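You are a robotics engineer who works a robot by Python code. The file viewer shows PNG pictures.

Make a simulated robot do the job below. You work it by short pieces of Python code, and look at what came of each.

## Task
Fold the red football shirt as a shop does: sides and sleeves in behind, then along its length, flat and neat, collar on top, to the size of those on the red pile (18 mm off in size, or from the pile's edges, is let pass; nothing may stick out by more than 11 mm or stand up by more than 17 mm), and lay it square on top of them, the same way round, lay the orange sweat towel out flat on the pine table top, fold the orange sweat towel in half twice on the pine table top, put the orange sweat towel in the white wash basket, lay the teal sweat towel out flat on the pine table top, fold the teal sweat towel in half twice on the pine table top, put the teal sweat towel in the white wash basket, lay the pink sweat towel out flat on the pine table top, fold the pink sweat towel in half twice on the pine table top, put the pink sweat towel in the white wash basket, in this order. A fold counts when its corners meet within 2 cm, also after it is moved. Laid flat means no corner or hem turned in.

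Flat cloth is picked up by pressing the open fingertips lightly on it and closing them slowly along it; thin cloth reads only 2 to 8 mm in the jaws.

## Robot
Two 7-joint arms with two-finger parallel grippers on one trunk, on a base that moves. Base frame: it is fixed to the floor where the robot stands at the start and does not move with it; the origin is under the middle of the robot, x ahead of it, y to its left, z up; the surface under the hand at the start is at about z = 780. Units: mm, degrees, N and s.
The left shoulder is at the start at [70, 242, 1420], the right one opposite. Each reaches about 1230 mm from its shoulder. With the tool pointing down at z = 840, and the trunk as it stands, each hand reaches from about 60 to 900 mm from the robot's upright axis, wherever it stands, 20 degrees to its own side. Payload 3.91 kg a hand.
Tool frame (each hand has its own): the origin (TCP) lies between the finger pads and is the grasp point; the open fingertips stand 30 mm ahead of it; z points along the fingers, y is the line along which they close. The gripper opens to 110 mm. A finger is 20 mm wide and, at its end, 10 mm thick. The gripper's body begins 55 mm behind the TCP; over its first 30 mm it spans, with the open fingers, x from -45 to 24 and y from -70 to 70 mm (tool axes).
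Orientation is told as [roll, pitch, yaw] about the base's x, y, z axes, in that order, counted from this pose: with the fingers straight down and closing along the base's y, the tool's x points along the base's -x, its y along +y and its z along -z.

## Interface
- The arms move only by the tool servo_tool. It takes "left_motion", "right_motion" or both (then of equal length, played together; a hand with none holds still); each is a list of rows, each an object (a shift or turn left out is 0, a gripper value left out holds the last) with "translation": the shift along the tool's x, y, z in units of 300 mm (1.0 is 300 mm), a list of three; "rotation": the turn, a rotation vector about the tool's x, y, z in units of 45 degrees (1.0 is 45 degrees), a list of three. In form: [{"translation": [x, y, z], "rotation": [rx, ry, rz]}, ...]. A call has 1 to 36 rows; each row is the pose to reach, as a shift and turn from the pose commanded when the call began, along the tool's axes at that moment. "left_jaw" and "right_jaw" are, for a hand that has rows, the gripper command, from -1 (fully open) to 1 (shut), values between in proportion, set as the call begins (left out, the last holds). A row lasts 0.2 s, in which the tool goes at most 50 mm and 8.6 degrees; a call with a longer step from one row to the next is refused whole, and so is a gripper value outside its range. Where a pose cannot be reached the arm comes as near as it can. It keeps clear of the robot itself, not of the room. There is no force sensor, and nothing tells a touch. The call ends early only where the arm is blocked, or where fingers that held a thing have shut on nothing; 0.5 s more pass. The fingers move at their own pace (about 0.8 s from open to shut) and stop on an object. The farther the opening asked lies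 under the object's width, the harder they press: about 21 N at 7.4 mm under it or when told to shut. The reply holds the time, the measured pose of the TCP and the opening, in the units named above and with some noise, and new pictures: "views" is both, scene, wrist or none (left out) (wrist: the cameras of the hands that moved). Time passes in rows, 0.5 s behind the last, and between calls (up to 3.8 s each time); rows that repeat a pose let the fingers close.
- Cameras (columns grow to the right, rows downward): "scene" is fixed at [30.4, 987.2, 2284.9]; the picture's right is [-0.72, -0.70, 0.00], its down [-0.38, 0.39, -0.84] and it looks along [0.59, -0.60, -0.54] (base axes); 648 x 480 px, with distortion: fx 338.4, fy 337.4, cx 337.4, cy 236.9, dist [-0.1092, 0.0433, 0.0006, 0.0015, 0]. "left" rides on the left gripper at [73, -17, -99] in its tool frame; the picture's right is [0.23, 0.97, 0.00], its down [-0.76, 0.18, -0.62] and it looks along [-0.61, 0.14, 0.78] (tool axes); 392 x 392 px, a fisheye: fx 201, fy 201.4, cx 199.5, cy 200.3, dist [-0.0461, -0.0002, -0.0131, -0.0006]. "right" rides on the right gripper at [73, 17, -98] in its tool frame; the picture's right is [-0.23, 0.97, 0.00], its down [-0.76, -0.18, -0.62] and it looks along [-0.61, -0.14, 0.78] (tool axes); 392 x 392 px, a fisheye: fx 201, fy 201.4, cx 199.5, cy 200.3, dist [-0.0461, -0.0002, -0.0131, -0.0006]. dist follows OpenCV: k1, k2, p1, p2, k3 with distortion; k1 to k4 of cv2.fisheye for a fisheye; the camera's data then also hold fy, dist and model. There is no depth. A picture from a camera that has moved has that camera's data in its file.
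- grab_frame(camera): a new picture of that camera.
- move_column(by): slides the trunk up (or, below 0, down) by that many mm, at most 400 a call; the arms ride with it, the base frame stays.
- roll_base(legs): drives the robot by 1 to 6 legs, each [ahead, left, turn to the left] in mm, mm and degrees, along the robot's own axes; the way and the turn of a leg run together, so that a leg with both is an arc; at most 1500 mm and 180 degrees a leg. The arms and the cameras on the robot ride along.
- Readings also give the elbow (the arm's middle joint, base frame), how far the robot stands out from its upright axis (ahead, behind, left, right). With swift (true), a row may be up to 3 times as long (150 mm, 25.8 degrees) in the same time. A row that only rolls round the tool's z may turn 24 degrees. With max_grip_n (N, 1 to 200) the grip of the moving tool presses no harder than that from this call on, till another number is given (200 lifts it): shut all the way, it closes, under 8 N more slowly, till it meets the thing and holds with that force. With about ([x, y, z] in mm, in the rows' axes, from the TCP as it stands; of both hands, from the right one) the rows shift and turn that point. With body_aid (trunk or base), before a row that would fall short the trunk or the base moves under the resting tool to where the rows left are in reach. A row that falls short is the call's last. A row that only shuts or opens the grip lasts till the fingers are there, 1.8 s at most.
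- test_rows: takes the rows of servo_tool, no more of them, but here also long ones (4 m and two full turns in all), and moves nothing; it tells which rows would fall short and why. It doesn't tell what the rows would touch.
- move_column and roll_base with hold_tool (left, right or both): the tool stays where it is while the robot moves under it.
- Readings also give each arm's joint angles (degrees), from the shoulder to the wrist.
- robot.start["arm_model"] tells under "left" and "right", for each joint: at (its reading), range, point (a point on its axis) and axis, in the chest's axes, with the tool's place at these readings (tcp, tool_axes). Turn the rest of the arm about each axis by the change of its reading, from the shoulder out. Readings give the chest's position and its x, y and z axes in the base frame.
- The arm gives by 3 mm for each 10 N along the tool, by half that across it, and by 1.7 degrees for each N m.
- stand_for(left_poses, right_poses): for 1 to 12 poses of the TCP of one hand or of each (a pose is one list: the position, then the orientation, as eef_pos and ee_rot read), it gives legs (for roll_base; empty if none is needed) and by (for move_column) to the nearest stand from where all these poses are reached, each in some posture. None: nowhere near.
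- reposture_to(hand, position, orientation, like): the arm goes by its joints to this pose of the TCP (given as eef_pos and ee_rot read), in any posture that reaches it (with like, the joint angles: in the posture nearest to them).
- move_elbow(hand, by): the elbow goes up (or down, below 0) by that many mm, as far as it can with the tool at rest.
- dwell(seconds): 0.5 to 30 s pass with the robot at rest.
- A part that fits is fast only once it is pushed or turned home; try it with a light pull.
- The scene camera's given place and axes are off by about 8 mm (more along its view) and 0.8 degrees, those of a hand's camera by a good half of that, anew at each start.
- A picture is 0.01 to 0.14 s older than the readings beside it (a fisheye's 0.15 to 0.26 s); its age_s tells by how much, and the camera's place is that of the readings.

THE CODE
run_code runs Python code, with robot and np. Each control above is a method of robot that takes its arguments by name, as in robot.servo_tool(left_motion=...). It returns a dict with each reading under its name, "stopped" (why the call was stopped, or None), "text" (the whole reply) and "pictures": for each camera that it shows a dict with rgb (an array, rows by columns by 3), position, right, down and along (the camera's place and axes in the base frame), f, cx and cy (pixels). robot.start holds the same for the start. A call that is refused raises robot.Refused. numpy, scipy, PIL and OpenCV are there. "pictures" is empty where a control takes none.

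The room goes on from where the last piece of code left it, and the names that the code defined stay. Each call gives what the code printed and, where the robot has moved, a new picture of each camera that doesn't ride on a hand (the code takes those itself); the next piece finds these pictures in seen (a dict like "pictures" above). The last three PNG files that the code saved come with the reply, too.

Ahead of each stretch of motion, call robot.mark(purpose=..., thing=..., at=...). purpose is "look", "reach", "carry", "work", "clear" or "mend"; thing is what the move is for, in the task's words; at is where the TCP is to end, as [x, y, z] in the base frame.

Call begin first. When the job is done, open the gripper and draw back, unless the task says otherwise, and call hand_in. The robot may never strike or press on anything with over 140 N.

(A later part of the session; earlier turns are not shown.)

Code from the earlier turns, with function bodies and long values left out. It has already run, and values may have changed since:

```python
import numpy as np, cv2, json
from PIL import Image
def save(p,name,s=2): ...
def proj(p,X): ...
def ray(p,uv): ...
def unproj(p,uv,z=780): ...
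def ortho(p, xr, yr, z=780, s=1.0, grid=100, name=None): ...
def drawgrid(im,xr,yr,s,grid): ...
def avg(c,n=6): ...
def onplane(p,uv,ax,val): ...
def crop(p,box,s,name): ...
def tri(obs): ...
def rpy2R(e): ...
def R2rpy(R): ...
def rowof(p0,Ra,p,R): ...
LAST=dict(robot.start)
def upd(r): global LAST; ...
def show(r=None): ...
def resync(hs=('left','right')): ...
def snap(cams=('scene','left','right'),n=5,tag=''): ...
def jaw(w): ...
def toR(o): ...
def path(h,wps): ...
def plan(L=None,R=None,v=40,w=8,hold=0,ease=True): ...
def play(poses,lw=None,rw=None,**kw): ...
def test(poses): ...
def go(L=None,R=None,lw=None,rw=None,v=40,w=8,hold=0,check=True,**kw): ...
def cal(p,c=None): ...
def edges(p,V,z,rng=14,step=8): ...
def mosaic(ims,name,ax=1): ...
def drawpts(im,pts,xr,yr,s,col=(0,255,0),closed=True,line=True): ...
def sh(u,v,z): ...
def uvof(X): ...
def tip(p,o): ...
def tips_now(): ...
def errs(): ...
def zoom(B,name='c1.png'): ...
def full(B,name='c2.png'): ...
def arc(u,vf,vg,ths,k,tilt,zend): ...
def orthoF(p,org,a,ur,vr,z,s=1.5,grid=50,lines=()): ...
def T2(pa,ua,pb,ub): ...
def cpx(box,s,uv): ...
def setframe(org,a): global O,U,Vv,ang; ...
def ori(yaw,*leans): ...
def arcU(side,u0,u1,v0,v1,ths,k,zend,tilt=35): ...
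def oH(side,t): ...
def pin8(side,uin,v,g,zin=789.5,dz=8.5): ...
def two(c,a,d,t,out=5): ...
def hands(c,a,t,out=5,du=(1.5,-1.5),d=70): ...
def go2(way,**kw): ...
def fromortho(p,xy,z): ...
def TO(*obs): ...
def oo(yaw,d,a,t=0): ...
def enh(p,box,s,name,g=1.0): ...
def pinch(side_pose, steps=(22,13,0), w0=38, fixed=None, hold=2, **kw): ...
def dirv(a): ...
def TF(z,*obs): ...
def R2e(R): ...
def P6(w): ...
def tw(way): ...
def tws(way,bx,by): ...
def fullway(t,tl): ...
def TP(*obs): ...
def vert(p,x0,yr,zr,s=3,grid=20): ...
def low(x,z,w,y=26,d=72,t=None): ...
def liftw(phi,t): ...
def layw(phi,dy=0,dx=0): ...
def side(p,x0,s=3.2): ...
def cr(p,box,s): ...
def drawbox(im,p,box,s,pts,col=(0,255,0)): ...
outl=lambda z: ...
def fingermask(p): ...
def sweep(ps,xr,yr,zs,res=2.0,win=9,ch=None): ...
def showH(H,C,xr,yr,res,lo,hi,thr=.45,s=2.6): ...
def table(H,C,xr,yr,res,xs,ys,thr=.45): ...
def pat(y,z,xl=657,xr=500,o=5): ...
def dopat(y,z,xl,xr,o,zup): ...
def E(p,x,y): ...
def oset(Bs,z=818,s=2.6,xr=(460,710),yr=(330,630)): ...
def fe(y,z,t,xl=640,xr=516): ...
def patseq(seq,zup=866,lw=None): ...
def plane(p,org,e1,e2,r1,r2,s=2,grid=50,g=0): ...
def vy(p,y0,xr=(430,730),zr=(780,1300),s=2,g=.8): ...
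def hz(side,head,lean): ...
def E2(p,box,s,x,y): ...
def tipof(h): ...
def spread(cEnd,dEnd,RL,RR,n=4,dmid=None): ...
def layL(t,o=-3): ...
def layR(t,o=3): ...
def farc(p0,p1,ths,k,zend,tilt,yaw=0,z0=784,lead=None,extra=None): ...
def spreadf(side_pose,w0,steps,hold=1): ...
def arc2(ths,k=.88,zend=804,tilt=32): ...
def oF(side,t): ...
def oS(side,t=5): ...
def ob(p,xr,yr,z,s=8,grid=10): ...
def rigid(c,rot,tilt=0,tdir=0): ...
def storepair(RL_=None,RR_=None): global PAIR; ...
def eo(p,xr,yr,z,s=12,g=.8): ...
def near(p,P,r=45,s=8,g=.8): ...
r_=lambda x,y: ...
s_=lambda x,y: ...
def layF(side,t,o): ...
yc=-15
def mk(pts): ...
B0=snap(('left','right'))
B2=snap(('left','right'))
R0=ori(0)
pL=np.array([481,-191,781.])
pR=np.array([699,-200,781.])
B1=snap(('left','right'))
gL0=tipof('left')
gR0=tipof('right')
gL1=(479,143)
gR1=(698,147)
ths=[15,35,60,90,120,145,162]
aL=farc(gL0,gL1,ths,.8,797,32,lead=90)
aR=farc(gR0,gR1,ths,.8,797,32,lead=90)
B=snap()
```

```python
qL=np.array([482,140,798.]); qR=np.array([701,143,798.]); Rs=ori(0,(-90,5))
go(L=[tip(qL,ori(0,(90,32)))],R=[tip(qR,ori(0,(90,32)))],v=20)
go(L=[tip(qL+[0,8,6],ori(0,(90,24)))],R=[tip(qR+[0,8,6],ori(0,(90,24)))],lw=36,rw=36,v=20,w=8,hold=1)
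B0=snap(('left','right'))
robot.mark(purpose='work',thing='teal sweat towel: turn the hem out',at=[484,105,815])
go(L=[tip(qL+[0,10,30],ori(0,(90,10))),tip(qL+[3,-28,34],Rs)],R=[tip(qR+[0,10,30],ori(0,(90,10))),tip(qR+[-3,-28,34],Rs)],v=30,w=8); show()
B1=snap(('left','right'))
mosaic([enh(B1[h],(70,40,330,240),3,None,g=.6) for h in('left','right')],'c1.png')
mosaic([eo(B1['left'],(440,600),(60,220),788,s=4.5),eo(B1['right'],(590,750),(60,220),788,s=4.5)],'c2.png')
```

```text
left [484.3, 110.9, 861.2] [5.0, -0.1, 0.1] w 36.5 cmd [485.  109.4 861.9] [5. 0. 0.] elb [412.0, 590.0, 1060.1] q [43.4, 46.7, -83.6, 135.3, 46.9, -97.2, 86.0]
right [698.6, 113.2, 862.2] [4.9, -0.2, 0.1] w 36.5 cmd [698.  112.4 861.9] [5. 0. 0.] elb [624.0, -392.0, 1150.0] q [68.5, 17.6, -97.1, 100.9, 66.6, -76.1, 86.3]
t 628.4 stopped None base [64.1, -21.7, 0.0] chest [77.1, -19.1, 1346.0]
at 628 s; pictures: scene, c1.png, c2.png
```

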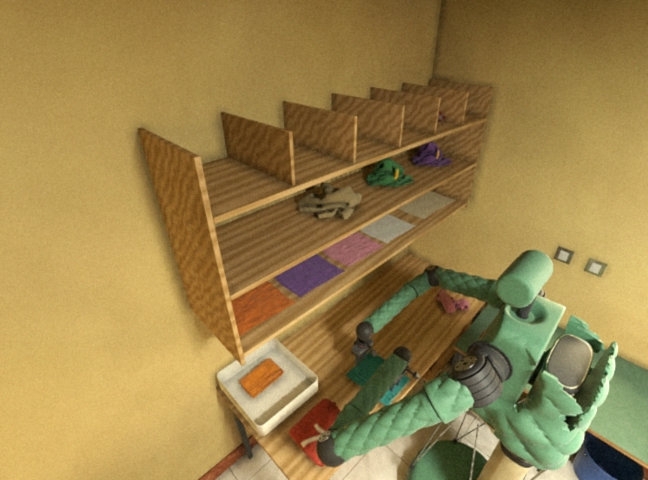

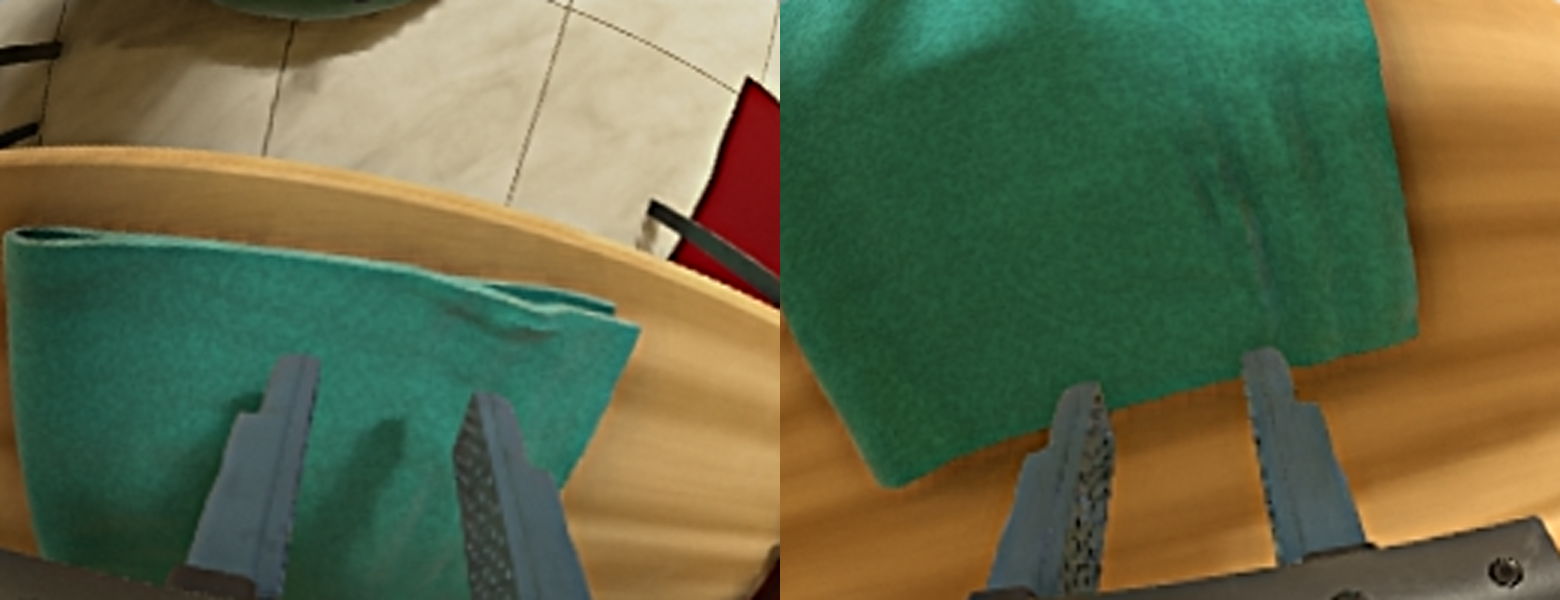

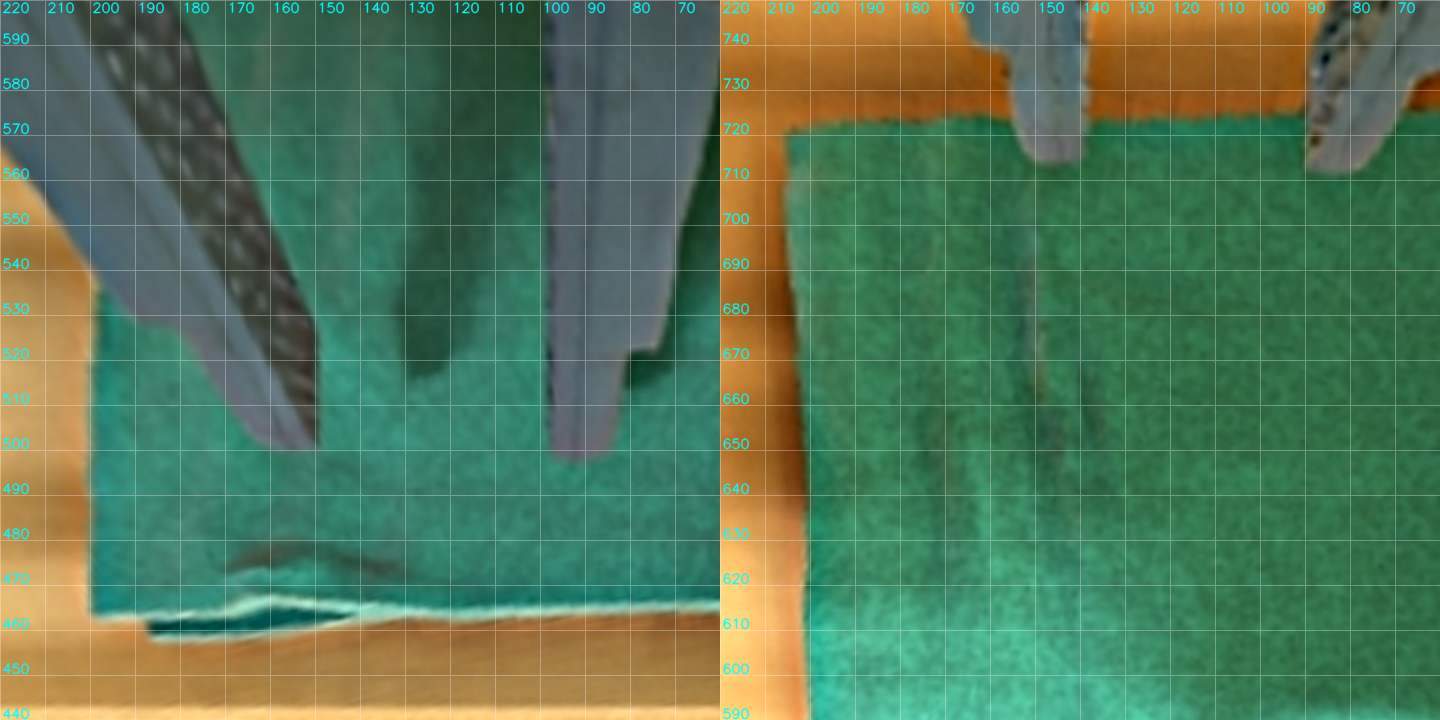

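```python
B=snap(('left','right'),n=8)
print([cal(B[h])['position'].round(0) for h in('left','right')])
mosaic([eo(B['left'],(440,520),(-50,220),783,s=6),eo(B['right'],(670,750),(-50,220),783,s=6)],'c1.png',0)
```

```text
[array([411.,  85., 957.]), array([621., 120., 971.])]
at 628 s; pictures: c1.png
```

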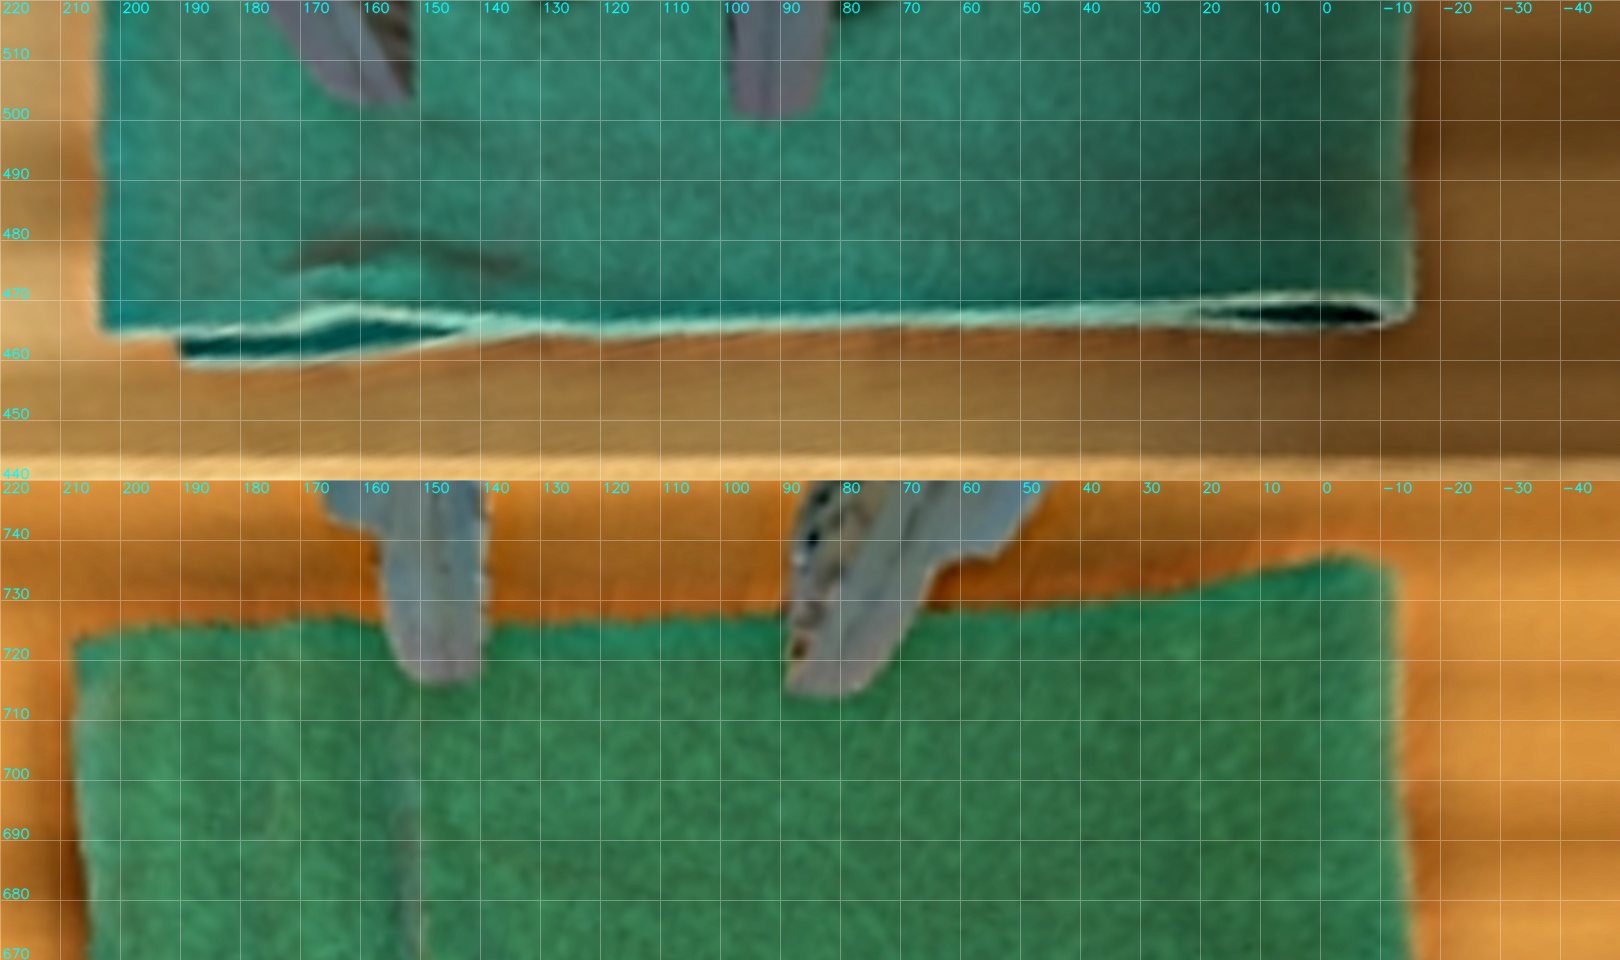

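```python
def stoppose(x,ystop,w,dz,zs=782.0):
    """-y finger's inner face at ystop with its lowest edge at zs, +y finger dz higher"""
    t=np.degrees(np.arcsin(dz/(w+10))); R=ori(0,(-90,t)); ax=R[:,1]*np.sign(R[1,1])
    inner=np.array([x,ystop,zs+10*np.sin(np.radians(t))])
    return tip(inner+ax*w/2,R),t
robot.mark(purpose='work',thing='teal sweat towel: square the first fold',at=[492,-8,820])
w0=34
(PL,t),(PR,_)=stoppose(492,-14,w0,12),stoppose(690,-12,w0,12); print(t)
up=lambda P,h:(P[0]+np.array([0,0,h]),P[1])
go(L=[up(PL,38),up(PL,16),PL],R=[up(PR,38),up(PR,16),PR],lw=w0,rw=w0,v=25); show()
B0=snap(('left','right'))
(PL1,t),(PR1,_)=stoppose(492,-14,22,12),stoppose(690,-12,19,12); print(t)
go(L=[PL1],R=[PR1],lw=22,rw=19,hold=1,v=10); show()
B1=snap(('left','right'))
mosaic([eo(b['left'],(440,520),(-50,220),783,s=6) for b in(B0,B1)]+[eo(b['right'],(670,750),(-50,220),783,s=6) for b in(B0,B1)],'c1.png',0)
```

```text
15.826620131872344
left [492.0, -5.3, 817.3] [15.7, 0.1, 0.1] w 33.5 cmd [492.   -5.8 818.2] [15.8  0.   0. ] elb [547.0, 436.0, 1067.0] q [56.6, 27.2, -101.5, 123.2, 53.0, -101.0, 101.0]
right [690.8, -2.8, 817.7] [15.8, 0.1, 0.0] w 33.5 cmd [690.   -3.8 818.2] [15.8  0.   0. ] elb [558.0, -523.0, 1128.0] q [63.1, 32.5, -96.2, 107.3, 64.6, -62.4, 77.9]
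t 631.1 stopped None base [64.1, -21.8, 0.0] chest [77.5, -21.5, 1346.3]
22.024312837042164
left [492.1, -13.7, 817.6] [21.8, 0.2, 0.1] w 22.4 cmd [492.  -15.1 817.7] [22.  0.  0.] elb [575.0, 401.0, 1084.0] q [60.3, 23.1, -105.5, 120.8, 57.4, -103.9, 104.5]
right [690.6, -14.6, 817.1] [24.6, -0.3, 0.0] w 19.4 cmd [690.  -15.8 817.4] [24.4  0.   0. ] elb [532.0, -555.0, 1119.0] q [60.5, 36.4, -93.9, 108.3, 66.5, -54.0, 73.0]
t 632.2 stopped None base [64.1, -21.7, 0.0] chest [77.4, -21.5, 1345.6]
at 632 s; pictures: scene, c1.png
```

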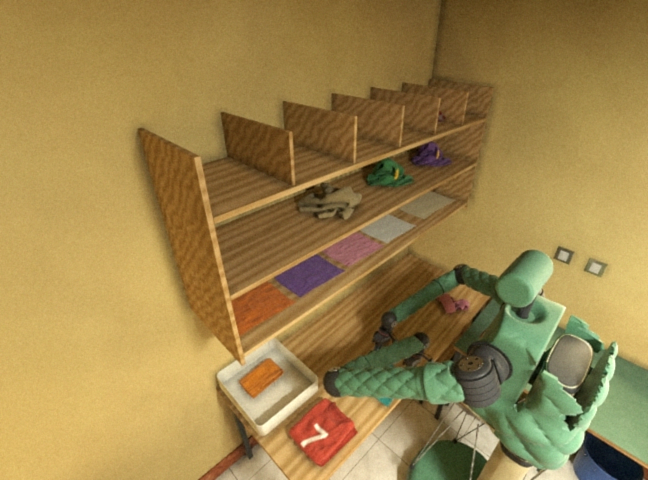

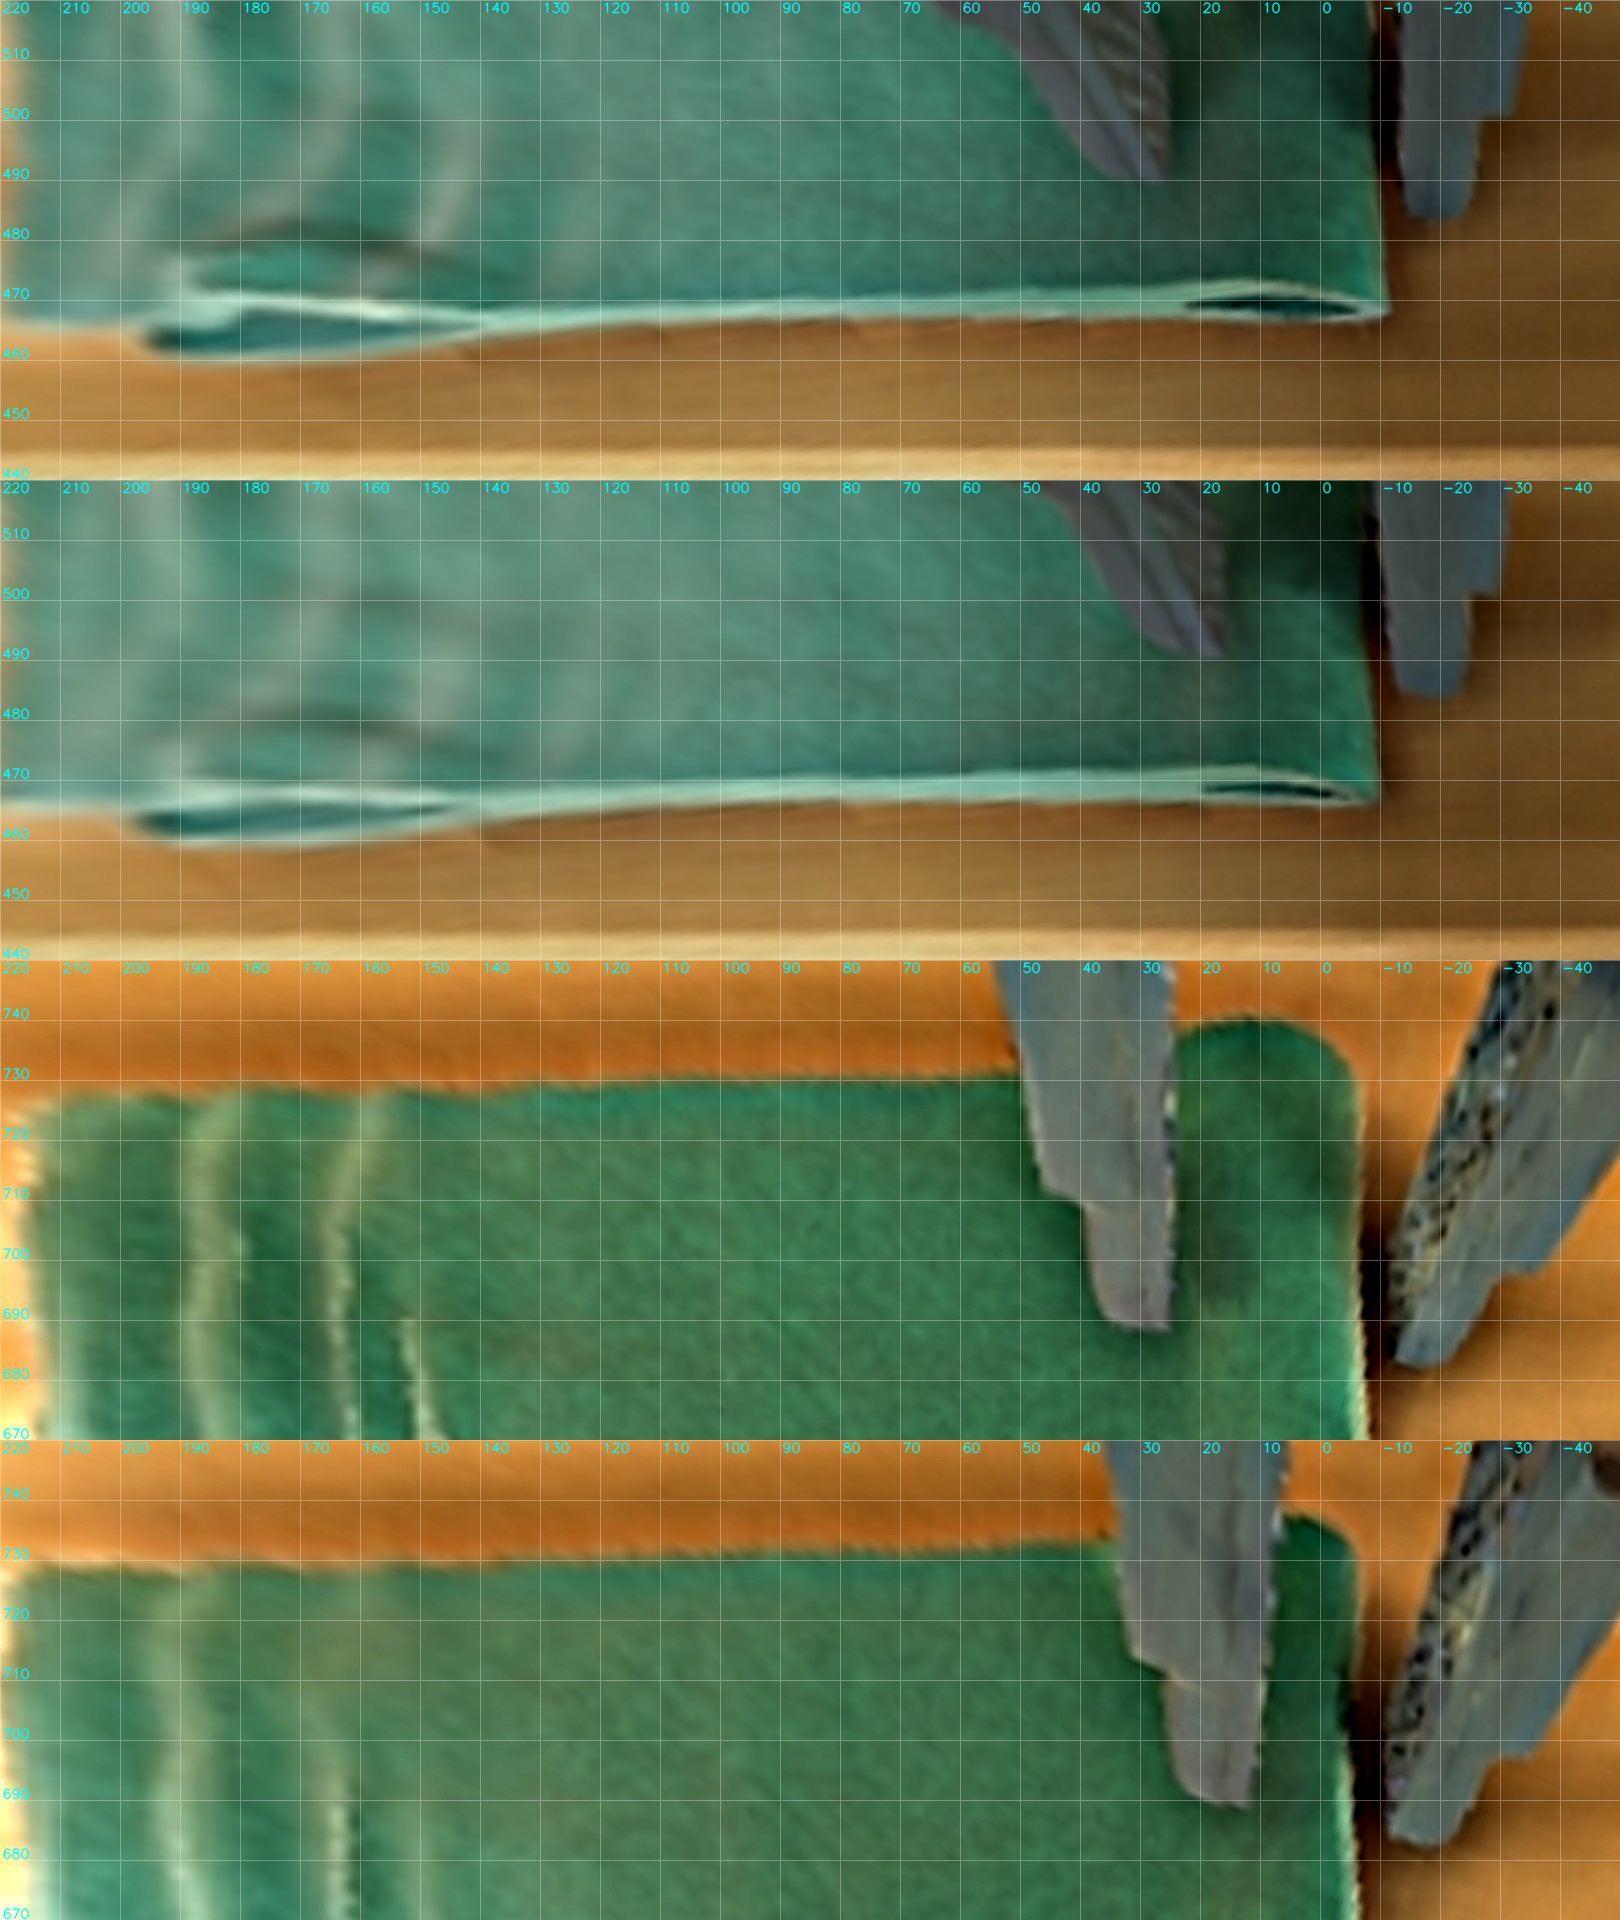

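```python
(PL,t),(PR,_)=stoppose(492,-13,36,15),stoppose(690,-11,36,15)
go(L=[PL],R=[PR],lw=36,rw=36,v=15)
(PL,t),(PR,_)=stoppose(492,-13,36,7.5),stoppose(690,-11,36,7.5); print(t)
go(L=[PL],R=[PR],v=10,w=6); show()
B0=snap(('left','right'))
(PL1,t),(PR1,_)=stoppose(492,-13,22,7.5),stoppose(690,-11,19,7.5); print(t)
go(L=[PL1],R=[PR1],lw=22,rw=19,hold=1,v=10); show()
B1=snap(('left','right'))
mosaic([eo(b['left'],(440,520),(-50,230),783,s=6) for b in(B0,B1)]+[eo(b['right'],(670,750),(-50,230),783,s=6) for b in(B0,B1)],'c1.png',0)
```

```text
9.38359495924673
left [491.5, 0.6, 815.5] [9.5, -0.1, 0.1] w 35.4 cmd [ 4.920e+02 -1.000e-01  8.162e+02] [9.4 0.  0. ] elb [547.0, 460.0, 1086.0] q [58.7, 29.9, -103.5, 125.1, 52.0, -93.1, 101.0]
right [690.6, 3.1, 816.5] [9.4, -0.1, 0.0] w 36.5 cmd [690.    1.9 816.2] [9.4 0.  0. ] elb [573.0, -501.0, 1132.0] q [64.4, 29.9, -97.3, 106.4, 63.4, -68.6, 80.6]
t 635.0 stopped None base [64.1, -21.7, 0.0] chest [77.6, -21.0, 1345.6]
13.554784037178994
left [491.7, -9.0, 815.4] [13.7, 0.0, 0.0] w 20.8 cmd [492.   -9.3 816.1] [13.6  0.   0. ] elb [560.0, 434.0, 1085.0] q [59.4, 27.0, -104.4, 123.4, 53.8, -96.8, 102.5]
right [690.6, -8.9, 816.5] [15.1, -0.2, -0.1] w 19.4 cmd [690.   -9.6 816. ] [15.  0.  0.] elb [556.0, -527.0, 1129.0] q [63.2, 33.0, -96.3, 107.5, 64.1, -62.8, 78.0]
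t 636.2 stopped None base [64.1, -21.7, 0.0] chest [77.5, -21.4, 1346.2]
at 636 s; pictures: scene, c1.png
```

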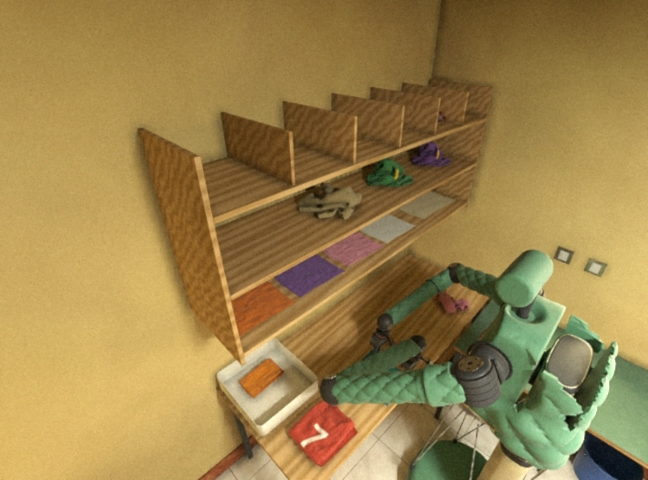

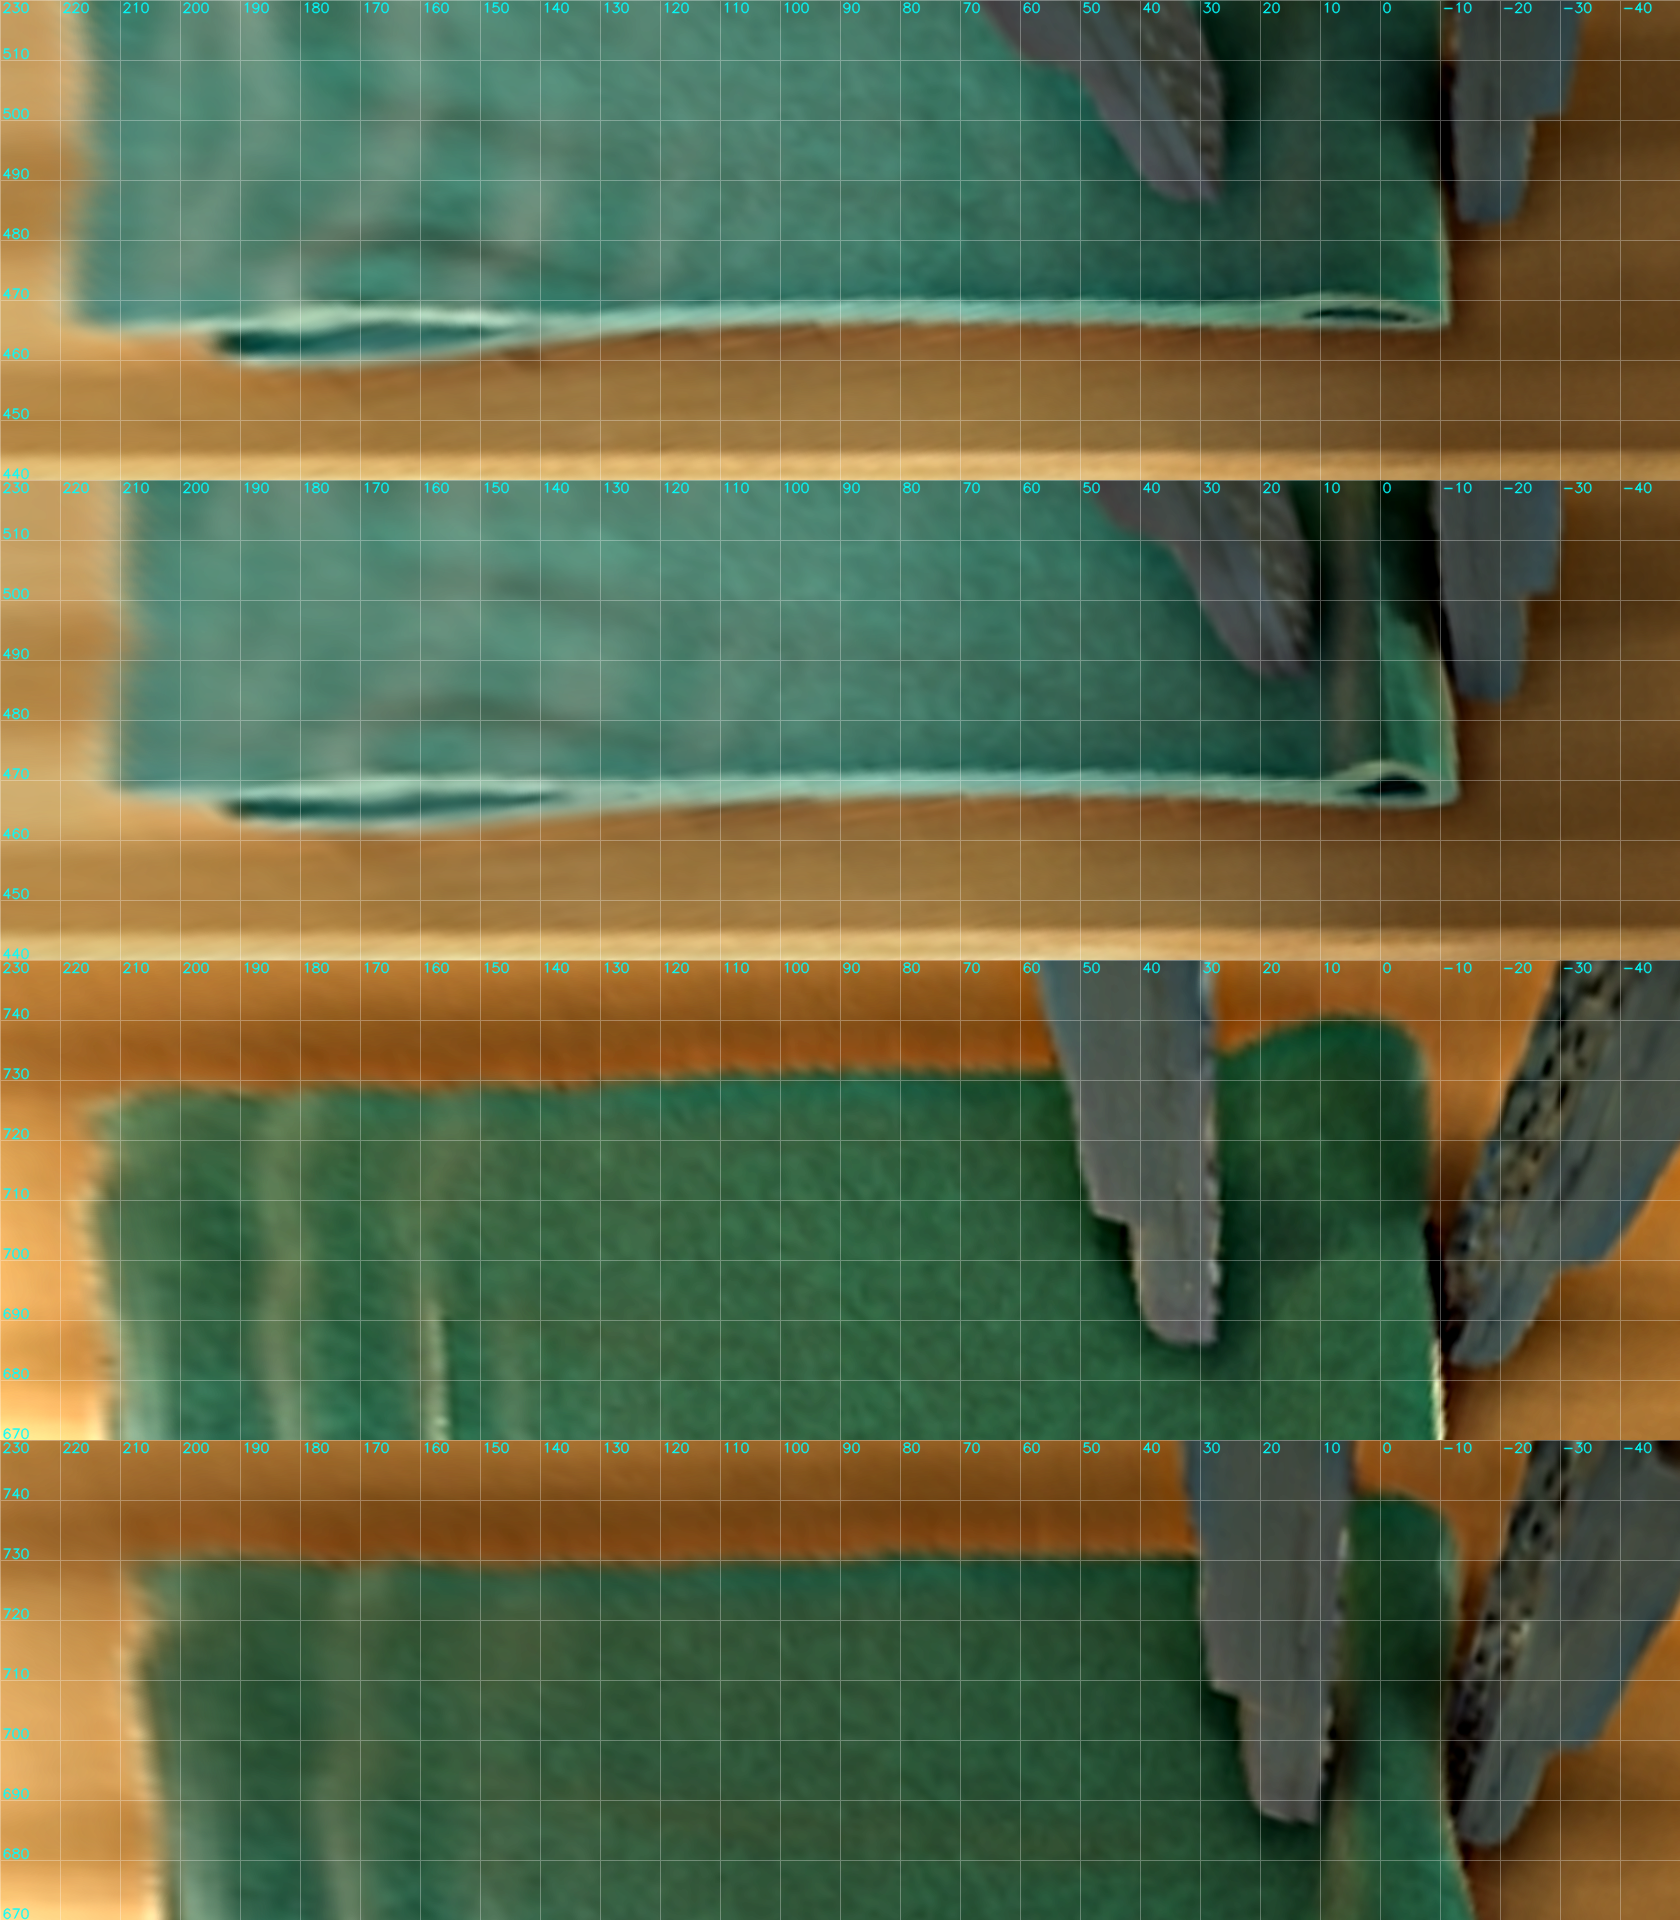

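```python
def keepdrag(P,w0,w1):
    R=P[1]; ax=R[:,1]*np.sign(R[1,1]); return (P[0]-ax*(w1-w0)/2+np.array([0,0,(w1-w0)*ax[2]*0.9]),R)
go(L=[keepdrag(PL1,22,40)],R=[keepdrag(PR1,19,37)],lw=40,rw=37,v=15,check=False)
robot.mark(purpose='reach',thing='teal sweat towel: corners of the near edge',at=[495,160,815])
a=tipof('left'); b=tipof('right')
go(L=[tip(a+[0,0,30],ori(0,(-90,8))),tip((492,110,865),ori(-30))],R=[tip(b+[0,0,30],ori(0,(-90,8))),tip((680,60,880),ori(25))],lw=52,rw=52,v=42,w=8.4)
B1=snap(('left','right'))
go(L=[tip((492,160,855),ori(-70)),tip((492,165,835),ori(-90))],R=[tip((590,20,870),ori(65)),tip((495,15,835),ori(90))],v=42,w=8.4); show()
B2=snap(('left','right'))
mosaic([eo(b[c],(430,760),(-40,230),786,s=2.2) for b,c in((B1,'left'),(B1,'right'),(B2,'left'))],'c2.png')
mosaic([eo(B2['left'],(440,560),(120,220),786,s=6),eo(B2['right'],(440,560),(-40,60),786,s=6),eo(B1['left'],(440,560),(120,220),786,s=6)],'c1.png')
```

```text
left [491.8, 164.8, 863.7] [-0.2, -0.1, -89.7] w 51.8 cmd [492. 165. 865.] [  0.   0. -90.] elb [477.0, 629.0, 1241.0] q [75.7, 52.3, -118.4, 136.5, 53.2, -71.0, 3.3]
right [496.1, 15.7, 864.7] [0.1, -0.2, 90.0] w 52.4 cmd [495.  15. 865.] [ 0.  0. 90.] elb [624.0, -447.0, 1201.0] q [75.1, 23.4, -114.2, 126.9, 59.7, -75.4, 20.5]
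t 642.8 stopped None base [64.1, -21.8, 0.0] chest [76.6, -18.4, 1345.9]
at 643 s; pictures: scene, c2.png, c1.png
```

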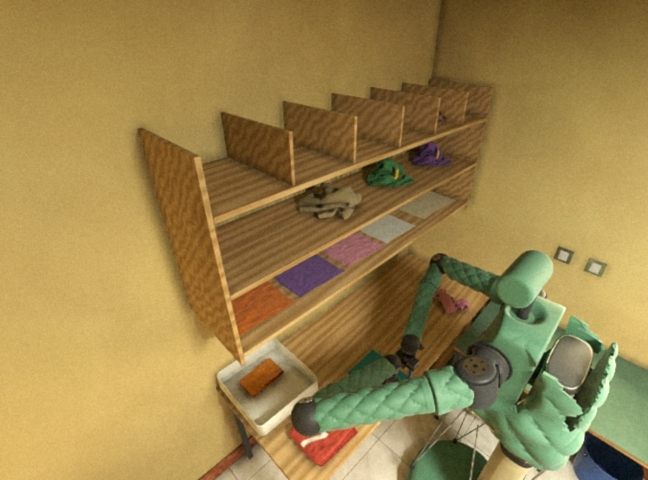

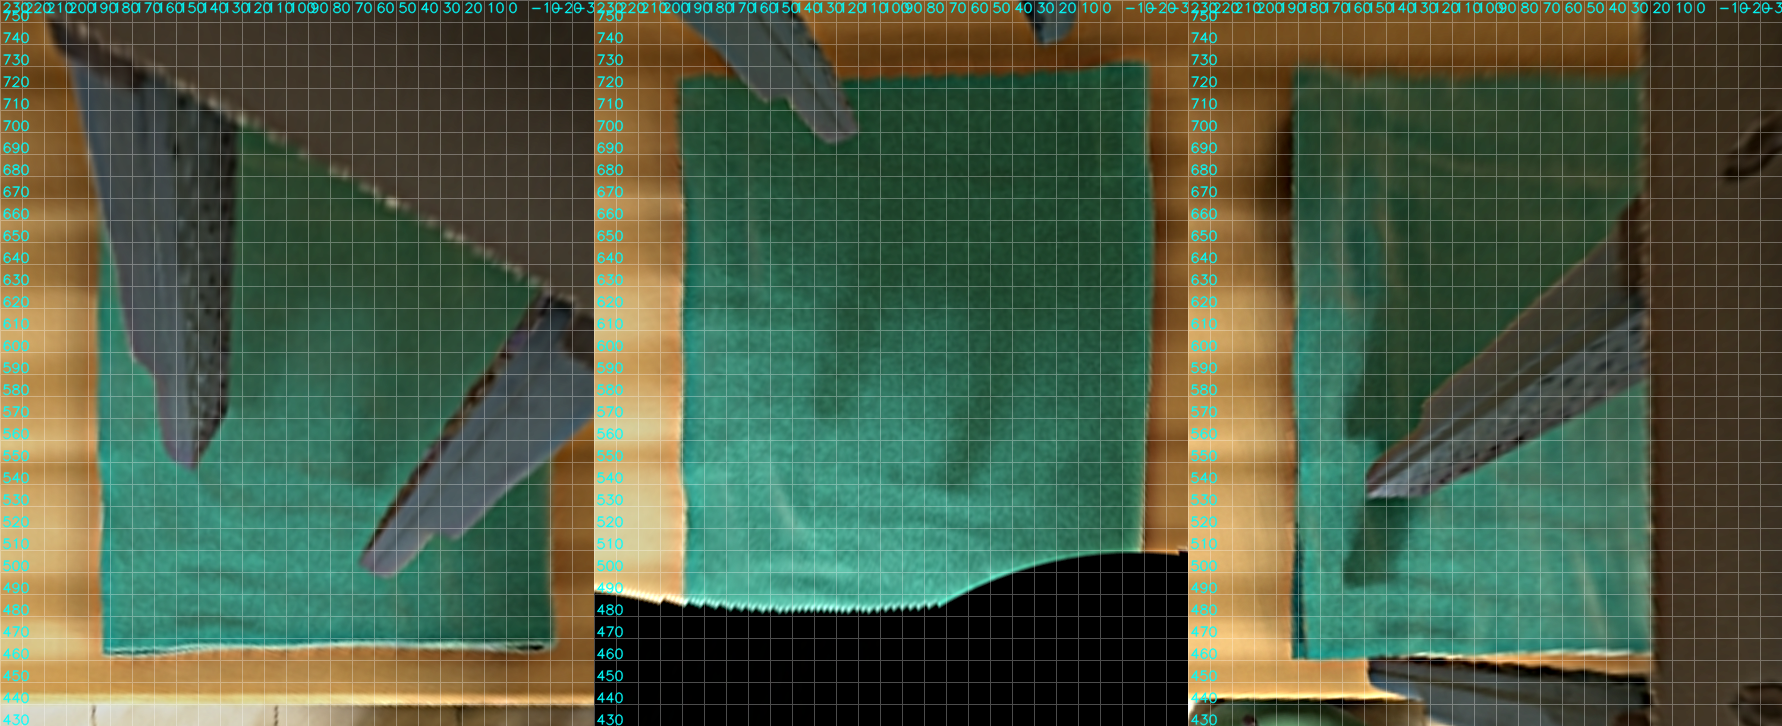

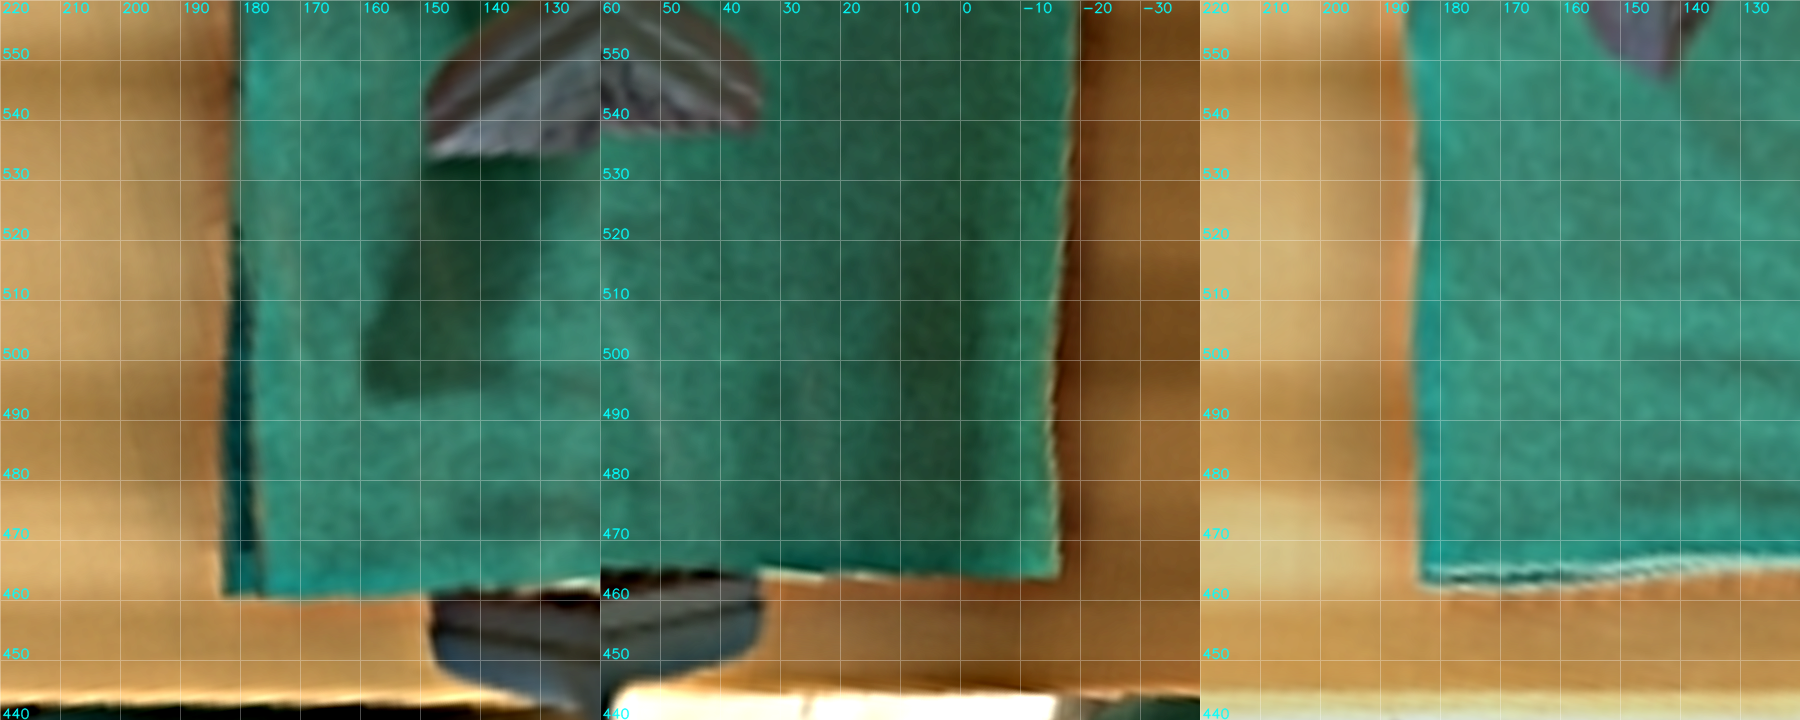

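```python
show()
```

```text
left [491.8, 164.8, 863.7] [-0.2, -0.1, -89.7] w 51.8 cmd [492. 165. 865.] [  0.   0. -90.] elb [477.0, 629.0, 1241.0] q [75.7, 52.3, -118.4, 136.5, 53.2, -71.0, 3.3]
right [496.1, 15.7, 864.7] [0.1, -0.2, 90.0] w 52.4 cmd [495.  15. 865.] [ 0.  0. 90.] elb [624.0, -447.0, 1201.0] q [75.1, 23.4, -114.2, 126.9, 59.7, -75.4, 20.5]
t 642.8 stopped None base [64.1, -21.8, 0.0] chest [76.6, -18.4, 1345.9]
at 643 s; pictures: none, as the robot has not moved
```

```python
B=snap(n=5)
full(B,'c2.png')
Image.fromarray(enh(B['scene'],(200,130,460,330),4,None)).save('c1.png')
mosaic([eo(B['left'],(430,540),(110,220),789,s=6),eo(B['right'],(430,540),(-45,65),789,s=6)],'c3.png')
```

```text
at 643 s; pictures: c2.png, c1.png, c3.png
```

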